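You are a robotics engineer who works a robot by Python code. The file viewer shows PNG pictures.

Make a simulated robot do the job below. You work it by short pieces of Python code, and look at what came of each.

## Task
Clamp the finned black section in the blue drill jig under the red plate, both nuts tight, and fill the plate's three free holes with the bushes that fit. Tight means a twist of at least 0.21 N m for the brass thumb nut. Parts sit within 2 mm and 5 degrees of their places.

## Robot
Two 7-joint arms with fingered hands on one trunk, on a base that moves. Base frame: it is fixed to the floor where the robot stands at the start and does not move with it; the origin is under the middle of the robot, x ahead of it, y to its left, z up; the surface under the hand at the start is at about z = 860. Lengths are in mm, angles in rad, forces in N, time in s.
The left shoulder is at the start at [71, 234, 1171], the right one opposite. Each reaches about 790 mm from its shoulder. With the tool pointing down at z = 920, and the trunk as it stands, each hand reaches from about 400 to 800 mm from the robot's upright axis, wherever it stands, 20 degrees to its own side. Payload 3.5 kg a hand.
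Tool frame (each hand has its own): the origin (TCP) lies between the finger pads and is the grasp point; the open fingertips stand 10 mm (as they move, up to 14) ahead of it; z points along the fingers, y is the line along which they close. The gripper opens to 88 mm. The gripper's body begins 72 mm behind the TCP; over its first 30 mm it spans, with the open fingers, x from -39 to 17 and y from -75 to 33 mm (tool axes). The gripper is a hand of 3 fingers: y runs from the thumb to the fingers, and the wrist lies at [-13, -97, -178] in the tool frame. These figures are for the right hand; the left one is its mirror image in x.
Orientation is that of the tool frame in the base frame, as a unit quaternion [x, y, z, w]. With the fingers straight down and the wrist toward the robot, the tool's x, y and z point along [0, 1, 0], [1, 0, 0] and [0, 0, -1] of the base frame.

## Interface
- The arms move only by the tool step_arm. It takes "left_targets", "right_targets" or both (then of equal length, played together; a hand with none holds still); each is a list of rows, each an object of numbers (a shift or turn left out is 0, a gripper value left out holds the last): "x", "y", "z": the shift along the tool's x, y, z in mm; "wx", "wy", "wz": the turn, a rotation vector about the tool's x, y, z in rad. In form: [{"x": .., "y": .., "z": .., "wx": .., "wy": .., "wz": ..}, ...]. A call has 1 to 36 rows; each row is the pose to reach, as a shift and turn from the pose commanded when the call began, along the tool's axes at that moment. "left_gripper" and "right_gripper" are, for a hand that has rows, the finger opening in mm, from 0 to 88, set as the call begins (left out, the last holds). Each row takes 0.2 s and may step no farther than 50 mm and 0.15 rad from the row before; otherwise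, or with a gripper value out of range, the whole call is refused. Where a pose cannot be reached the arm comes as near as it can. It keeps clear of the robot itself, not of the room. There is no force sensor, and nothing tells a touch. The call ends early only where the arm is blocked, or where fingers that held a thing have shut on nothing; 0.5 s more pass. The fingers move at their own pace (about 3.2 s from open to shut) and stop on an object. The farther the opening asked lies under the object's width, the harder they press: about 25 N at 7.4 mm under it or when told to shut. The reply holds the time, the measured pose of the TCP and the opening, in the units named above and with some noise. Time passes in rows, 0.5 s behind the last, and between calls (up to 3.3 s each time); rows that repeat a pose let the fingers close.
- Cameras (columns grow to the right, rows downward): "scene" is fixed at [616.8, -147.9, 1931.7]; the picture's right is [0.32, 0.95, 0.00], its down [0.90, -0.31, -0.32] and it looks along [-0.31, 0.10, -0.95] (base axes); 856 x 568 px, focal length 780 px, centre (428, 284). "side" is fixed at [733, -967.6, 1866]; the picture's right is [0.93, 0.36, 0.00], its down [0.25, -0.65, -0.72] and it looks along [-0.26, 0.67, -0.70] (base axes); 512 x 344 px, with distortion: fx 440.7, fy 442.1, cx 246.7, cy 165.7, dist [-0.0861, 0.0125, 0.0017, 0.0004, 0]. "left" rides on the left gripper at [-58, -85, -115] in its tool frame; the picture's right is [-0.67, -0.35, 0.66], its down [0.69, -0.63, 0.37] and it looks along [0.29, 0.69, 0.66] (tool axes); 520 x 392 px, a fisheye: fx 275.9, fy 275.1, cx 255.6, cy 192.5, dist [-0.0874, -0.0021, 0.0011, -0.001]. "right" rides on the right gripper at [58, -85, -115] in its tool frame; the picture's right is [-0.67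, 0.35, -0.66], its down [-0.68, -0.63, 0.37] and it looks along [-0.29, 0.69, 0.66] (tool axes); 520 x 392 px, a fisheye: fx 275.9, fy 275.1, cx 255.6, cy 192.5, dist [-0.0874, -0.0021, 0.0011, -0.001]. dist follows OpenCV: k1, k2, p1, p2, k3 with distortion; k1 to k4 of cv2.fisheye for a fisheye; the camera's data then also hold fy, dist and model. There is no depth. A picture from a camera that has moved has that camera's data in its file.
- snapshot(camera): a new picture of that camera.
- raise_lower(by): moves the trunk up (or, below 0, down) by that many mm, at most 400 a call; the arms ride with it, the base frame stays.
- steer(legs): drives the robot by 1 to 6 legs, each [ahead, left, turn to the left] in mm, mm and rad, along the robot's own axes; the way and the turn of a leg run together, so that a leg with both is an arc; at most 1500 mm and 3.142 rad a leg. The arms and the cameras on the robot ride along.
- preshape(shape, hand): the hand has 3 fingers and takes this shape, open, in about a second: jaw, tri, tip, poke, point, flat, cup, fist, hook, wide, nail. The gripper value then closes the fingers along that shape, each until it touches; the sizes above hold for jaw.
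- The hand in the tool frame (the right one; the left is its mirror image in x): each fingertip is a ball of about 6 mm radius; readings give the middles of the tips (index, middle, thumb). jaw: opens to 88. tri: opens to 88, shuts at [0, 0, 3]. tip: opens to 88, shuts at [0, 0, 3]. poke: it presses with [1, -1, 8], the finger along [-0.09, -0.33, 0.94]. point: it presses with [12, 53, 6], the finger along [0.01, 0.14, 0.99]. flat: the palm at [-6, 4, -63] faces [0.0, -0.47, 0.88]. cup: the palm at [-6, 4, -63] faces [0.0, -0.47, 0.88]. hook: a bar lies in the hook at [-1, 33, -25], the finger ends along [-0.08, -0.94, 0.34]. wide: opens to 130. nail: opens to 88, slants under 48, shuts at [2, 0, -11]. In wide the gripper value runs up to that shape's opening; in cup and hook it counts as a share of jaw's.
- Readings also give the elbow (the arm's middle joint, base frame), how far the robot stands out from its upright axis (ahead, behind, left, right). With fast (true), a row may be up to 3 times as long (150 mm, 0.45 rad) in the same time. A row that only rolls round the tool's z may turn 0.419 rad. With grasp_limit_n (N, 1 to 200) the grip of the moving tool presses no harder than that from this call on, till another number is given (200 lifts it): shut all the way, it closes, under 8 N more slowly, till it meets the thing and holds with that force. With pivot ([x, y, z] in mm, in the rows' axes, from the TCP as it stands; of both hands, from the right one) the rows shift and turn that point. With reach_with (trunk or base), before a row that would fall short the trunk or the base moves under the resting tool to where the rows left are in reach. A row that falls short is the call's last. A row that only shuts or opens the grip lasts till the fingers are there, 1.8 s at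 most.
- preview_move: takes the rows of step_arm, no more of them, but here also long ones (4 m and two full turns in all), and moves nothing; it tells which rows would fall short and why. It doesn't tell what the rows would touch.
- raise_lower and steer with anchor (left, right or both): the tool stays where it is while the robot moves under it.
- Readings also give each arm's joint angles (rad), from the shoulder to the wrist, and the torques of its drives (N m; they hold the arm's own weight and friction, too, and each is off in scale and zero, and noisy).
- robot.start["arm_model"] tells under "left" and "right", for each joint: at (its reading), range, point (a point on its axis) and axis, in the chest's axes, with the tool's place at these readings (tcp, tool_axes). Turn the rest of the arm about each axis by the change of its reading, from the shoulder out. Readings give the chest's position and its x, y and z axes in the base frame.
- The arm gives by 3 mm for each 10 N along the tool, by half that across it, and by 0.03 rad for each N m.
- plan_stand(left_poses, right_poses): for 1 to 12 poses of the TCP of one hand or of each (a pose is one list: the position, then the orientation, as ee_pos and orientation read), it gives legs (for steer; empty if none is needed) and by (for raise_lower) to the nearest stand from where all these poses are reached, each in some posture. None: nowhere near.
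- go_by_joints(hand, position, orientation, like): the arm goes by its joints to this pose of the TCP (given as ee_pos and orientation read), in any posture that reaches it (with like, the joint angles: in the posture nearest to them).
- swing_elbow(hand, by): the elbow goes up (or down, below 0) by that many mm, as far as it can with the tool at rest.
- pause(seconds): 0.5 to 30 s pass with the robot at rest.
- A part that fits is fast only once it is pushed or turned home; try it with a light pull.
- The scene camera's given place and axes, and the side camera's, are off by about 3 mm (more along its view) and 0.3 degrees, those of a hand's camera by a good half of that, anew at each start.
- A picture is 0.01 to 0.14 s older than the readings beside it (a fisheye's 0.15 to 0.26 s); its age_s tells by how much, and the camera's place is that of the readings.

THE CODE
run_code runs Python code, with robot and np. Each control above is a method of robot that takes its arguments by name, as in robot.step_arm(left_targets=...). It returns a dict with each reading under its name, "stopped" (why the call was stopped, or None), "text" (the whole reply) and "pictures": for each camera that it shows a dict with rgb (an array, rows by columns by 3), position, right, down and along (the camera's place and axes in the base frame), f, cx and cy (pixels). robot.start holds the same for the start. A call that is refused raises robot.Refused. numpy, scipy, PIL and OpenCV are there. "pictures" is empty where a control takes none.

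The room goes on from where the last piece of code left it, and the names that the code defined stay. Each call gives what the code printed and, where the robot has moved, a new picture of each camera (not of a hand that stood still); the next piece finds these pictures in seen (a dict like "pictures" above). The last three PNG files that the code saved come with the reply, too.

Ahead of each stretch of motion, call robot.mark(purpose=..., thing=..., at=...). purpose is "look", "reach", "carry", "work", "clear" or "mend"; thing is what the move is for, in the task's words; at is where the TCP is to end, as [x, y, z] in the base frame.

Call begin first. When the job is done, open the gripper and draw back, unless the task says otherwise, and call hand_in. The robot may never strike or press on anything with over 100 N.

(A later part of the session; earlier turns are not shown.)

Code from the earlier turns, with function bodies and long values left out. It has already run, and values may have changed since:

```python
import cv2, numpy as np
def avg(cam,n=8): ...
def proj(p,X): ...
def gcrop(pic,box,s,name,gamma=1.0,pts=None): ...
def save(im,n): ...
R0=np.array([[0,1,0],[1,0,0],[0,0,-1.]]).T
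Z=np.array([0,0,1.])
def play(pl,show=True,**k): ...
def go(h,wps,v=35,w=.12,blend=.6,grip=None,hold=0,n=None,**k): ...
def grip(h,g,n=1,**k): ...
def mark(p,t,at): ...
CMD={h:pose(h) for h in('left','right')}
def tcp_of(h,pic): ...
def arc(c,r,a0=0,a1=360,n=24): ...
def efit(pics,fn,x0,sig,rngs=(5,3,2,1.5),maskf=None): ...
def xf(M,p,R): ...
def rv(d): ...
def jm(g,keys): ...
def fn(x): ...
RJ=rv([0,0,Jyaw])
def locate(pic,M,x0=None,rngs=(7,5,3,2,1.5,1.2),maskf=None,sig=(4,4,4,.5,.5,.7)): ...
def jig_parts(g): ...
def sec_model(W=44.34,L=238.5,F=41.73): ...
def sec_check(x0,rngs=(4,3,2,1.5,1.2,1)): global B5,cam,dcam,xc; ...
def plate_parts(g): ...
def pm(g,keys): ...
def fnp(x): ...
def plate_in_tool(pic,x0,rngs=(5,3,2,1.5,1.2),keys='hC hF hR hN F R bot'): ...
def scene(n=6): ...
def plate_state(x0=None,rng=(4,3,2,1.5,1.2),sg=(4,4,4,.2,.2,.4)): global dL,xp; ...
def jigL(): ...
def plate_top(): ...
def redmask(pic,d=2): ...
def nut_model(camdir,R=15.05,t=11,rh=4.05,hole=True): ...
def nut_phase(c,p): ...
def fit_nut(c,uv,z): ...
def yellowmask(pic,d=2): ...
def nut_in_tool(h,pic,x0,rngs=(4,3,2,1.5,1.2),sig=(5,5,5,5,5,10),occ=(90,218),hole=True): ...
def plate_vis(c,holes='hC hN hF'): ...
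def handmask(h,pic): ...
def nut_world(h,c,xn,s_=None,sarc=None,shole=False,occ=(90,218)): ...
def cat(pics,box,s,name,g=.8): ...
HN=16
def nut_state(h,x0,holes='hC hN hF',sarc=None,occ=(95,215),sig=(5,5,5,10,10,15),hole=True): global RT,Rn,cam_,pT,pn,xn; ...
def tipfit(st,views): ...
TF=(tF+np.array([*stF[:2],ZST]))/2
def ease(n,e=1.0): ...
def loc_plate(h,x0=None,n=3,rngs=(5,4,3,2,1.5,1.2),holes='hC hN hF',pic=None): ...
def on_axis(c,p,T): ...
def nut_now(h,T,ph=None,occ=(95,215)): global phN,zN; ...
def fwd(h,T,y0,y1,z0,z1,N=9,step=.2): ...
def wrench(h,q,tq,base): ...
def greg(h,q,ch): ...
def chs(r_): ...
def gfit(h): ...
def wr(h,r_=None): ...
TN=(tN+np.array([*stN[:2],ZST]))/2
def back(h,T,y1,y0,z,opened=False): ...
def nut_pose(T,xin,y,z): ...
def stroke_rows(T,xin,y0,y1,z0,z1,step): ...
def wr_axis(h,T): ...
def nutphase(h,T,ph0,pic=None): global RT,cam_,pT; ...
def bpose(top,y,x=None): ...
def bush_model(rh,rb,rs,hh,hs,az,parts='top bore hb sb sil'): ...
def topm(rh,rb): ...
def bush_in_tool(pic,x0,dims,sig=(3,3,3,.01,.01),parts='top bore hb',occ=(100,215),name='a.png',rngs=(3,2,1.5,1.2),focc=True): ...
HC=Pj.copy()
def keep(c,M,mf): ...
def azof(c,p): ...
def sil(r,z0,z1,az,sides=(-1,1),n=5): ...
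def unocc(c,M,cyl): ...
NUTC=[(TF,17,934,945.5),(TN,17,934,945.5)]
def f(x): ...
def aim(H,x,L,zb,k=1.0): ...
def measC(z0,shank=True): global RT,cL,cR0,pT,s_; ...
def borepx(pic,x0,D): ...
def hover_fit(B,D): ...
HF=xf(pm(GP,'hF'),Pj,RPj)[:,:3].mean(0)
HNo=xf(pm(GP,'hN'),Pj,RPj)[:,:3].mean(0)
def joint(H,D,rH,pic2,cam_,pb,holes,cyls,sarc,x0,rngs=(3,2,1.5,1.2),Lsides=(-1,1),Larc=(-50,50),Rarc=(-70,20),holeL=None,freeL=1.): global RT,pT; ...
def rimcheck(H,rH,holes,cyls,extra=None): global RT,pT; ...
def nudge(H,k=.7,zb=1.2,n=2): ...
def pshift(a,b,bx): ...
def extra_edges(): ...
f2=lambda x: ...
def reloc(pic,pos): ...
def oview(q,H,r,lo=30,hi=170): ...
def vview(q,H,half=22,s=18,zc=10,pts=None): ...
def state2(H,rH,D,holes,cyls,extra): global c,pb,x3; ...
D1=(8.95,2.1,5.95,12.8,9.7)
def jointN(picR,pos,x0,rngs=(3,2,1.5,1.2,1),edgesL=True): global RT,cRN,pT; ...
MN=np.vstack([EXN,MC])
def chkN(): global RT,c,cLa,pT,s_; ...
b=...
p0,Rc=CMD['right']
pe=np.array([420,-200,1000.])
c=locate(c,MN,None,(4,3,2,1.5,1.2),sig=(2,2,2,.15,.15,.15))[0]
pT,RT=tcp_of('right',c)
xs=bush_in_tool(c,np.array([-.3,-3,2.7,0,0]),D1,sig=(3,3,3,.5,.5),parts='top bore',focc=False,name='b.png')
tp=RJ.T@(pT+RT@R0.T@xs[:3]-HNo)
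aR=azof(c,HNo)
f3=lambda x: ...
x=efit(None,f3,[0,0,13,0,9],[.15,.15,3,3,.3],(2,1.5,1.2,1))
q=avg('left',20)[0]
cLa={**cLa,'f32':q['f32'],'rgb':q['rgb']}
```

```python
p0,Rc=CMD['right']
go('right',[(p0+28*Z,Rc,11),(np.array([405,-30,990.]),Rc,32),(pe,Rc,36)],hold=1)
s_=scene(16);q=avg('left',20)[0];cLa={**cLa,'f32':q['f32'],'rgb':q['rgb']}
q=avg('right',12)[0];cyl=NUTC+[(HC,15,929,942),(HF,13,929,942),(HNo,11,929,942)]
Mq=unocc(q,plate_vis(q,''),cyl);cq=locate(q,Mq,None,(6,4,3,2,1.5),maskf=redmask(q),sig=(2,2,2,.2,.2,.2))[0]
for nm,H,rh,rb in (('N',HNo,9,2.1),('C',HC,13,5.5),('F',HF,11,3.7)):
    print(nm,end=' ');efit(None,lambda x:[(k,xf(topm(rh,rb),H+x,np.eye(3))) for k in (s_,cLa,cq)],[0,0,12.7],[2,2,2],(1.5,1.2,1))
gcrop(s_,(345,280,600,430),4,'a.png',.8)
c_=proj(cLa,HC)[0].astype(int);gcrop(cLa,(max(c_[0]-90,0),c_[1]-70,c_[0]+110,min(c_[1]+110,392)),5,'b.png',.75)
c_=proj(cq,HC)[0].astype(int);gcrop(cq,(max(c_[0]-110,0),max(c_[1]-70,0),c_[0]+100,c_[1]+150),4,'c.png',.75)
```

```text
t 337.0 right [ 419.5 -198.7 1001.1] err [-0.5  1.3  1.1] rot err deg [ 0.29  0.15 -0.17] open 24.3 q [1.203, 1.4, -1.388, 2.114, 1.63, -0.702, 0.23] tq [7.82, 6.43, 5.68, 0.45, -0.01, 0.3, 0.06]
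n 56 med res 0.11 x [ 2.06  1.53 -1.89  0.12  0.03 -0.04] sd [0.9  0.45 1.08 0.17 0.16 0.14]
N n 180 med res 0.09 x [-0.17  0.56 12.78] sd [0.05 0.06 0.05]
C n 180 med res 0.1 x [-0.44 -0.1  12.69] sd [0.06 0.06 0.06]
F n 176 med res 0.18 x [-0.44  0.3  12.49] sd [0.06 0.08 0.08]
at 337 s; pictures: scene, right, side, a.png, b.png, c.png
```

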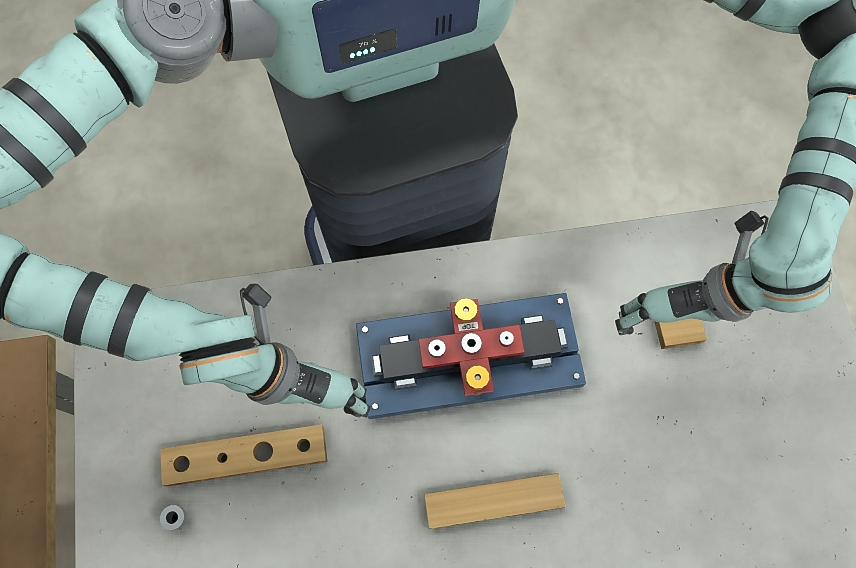

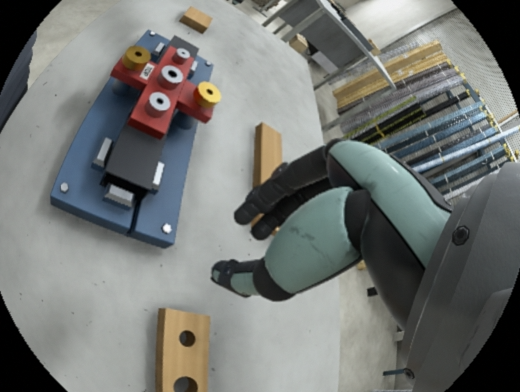

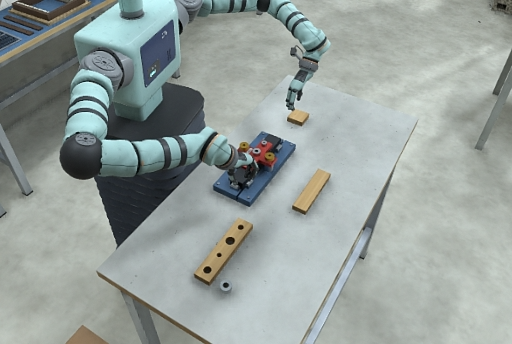

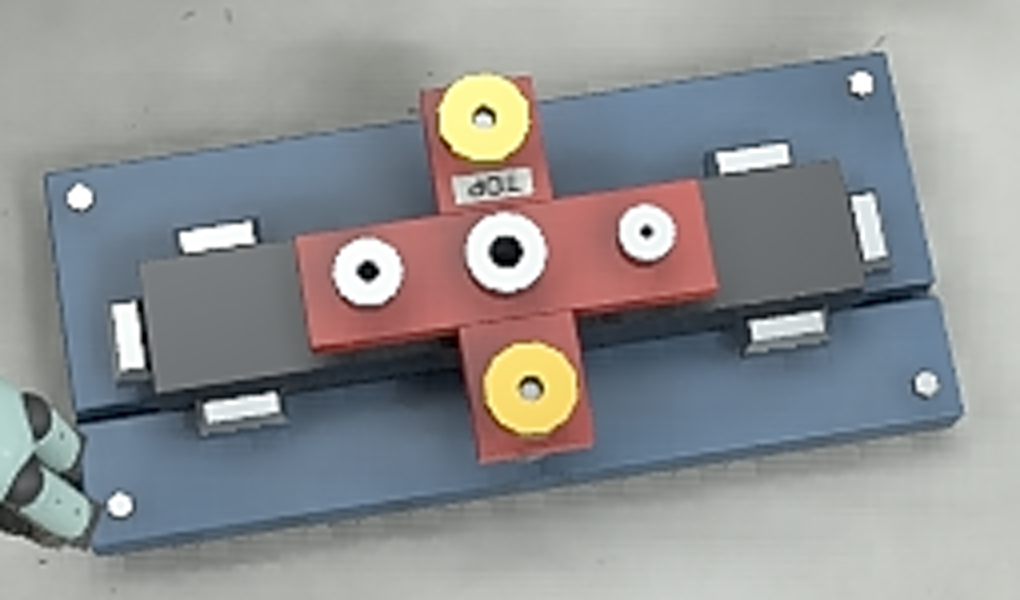

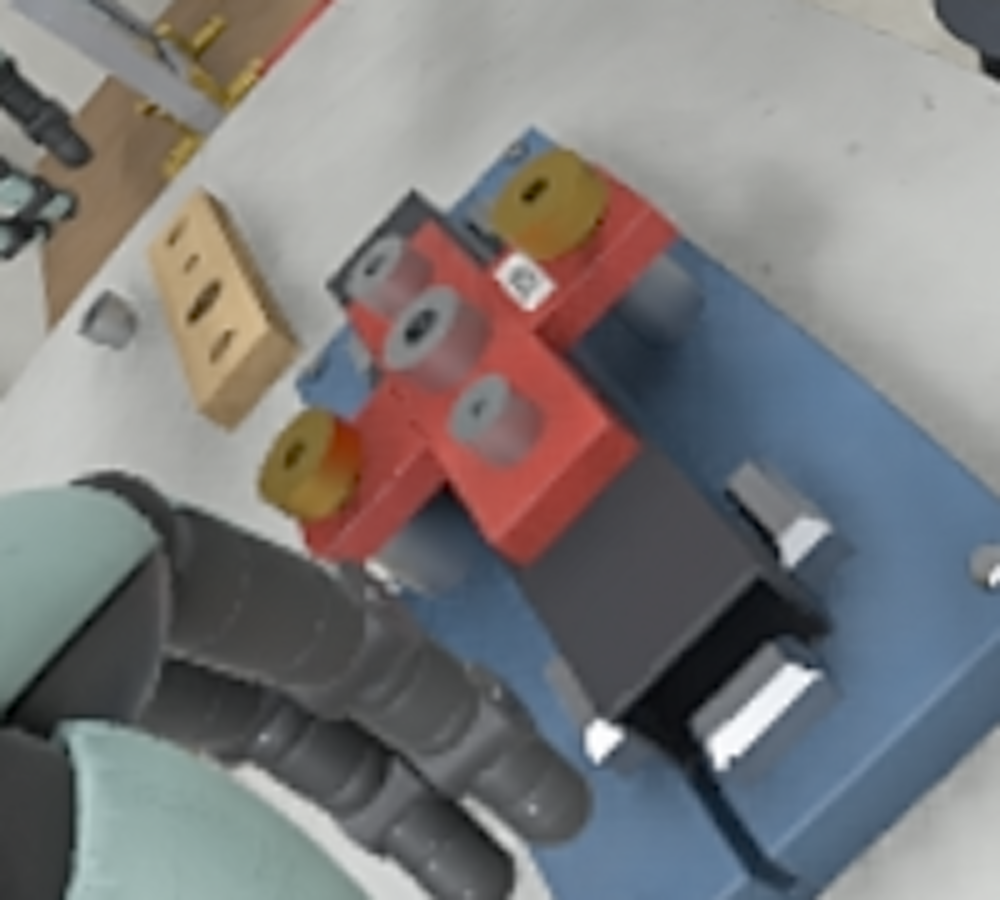

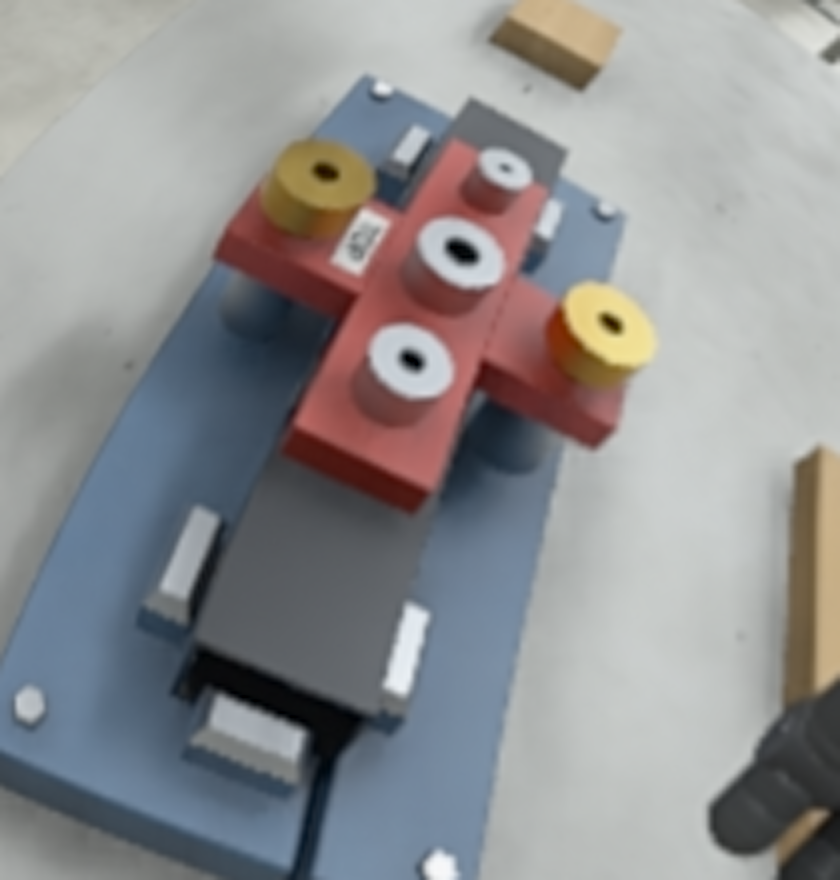

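```python
for nm,T,ph in (('near',TN,0),('far',TF,-3.3)):
    for k,kn in ((c,'close'),(cq,'now')):
        Mn=nut_model(azof(k,T)-ph,15,11,3.95,True);print(nm,kn,end=' ')
        efit(None,lambda x:[(k,xf(Mn,T+(HN-9.6)*Z+x[:3],rv([0,0,x[3]])))],[0,0,0,ph],(1,1,1,15),(3,2,1.5,1.2),maskf=yellowmask(k,3))
a=robot.start['pictures']['scene']['rgb'];save(np.vstack([a[250:],s_['rgb'][250:]]),'a.png')
```

```text
near close n 72 med res 0.1 x [ 0.75 -0.57 -0.94  2.  ] sd [0.06 0.03 0.18 0.71]
near now n 73 med res 0.1 x [ 0.08  0.39 -0.32 -0.21] sd [0.11 0.71 0.54 2.29]
far close n 64 med res 0.1 x [ 0.16  0.23  0.09 -0.09] sd [0.32 0.06 0.27 1.32]
far now n 68 med res 0.1 x [-0.47  0.67 -0.39 -0.34] sd [0.39 0.7  0.57 2.19]
at 337 s; pictures: a.png
```

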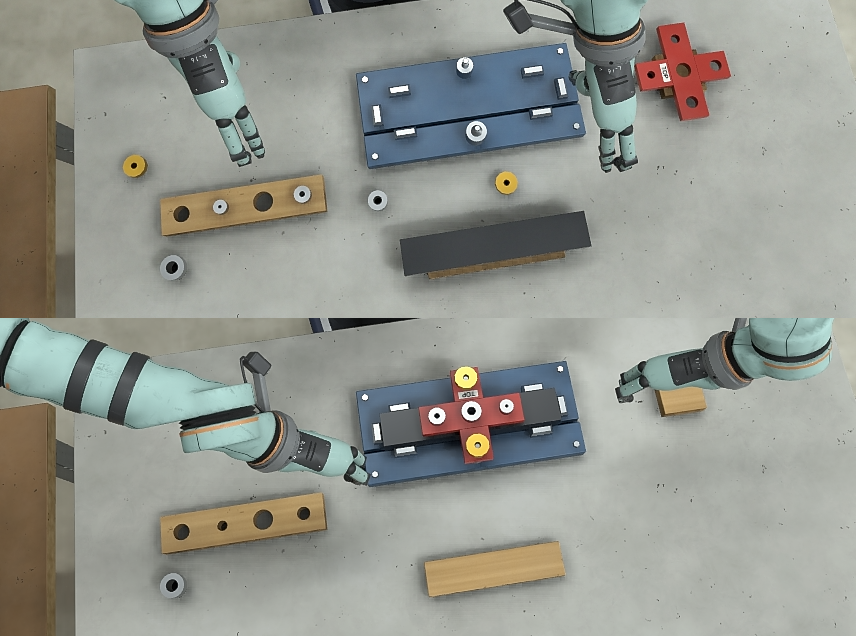

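Request:
hand_in()

```text
Handed in.
```

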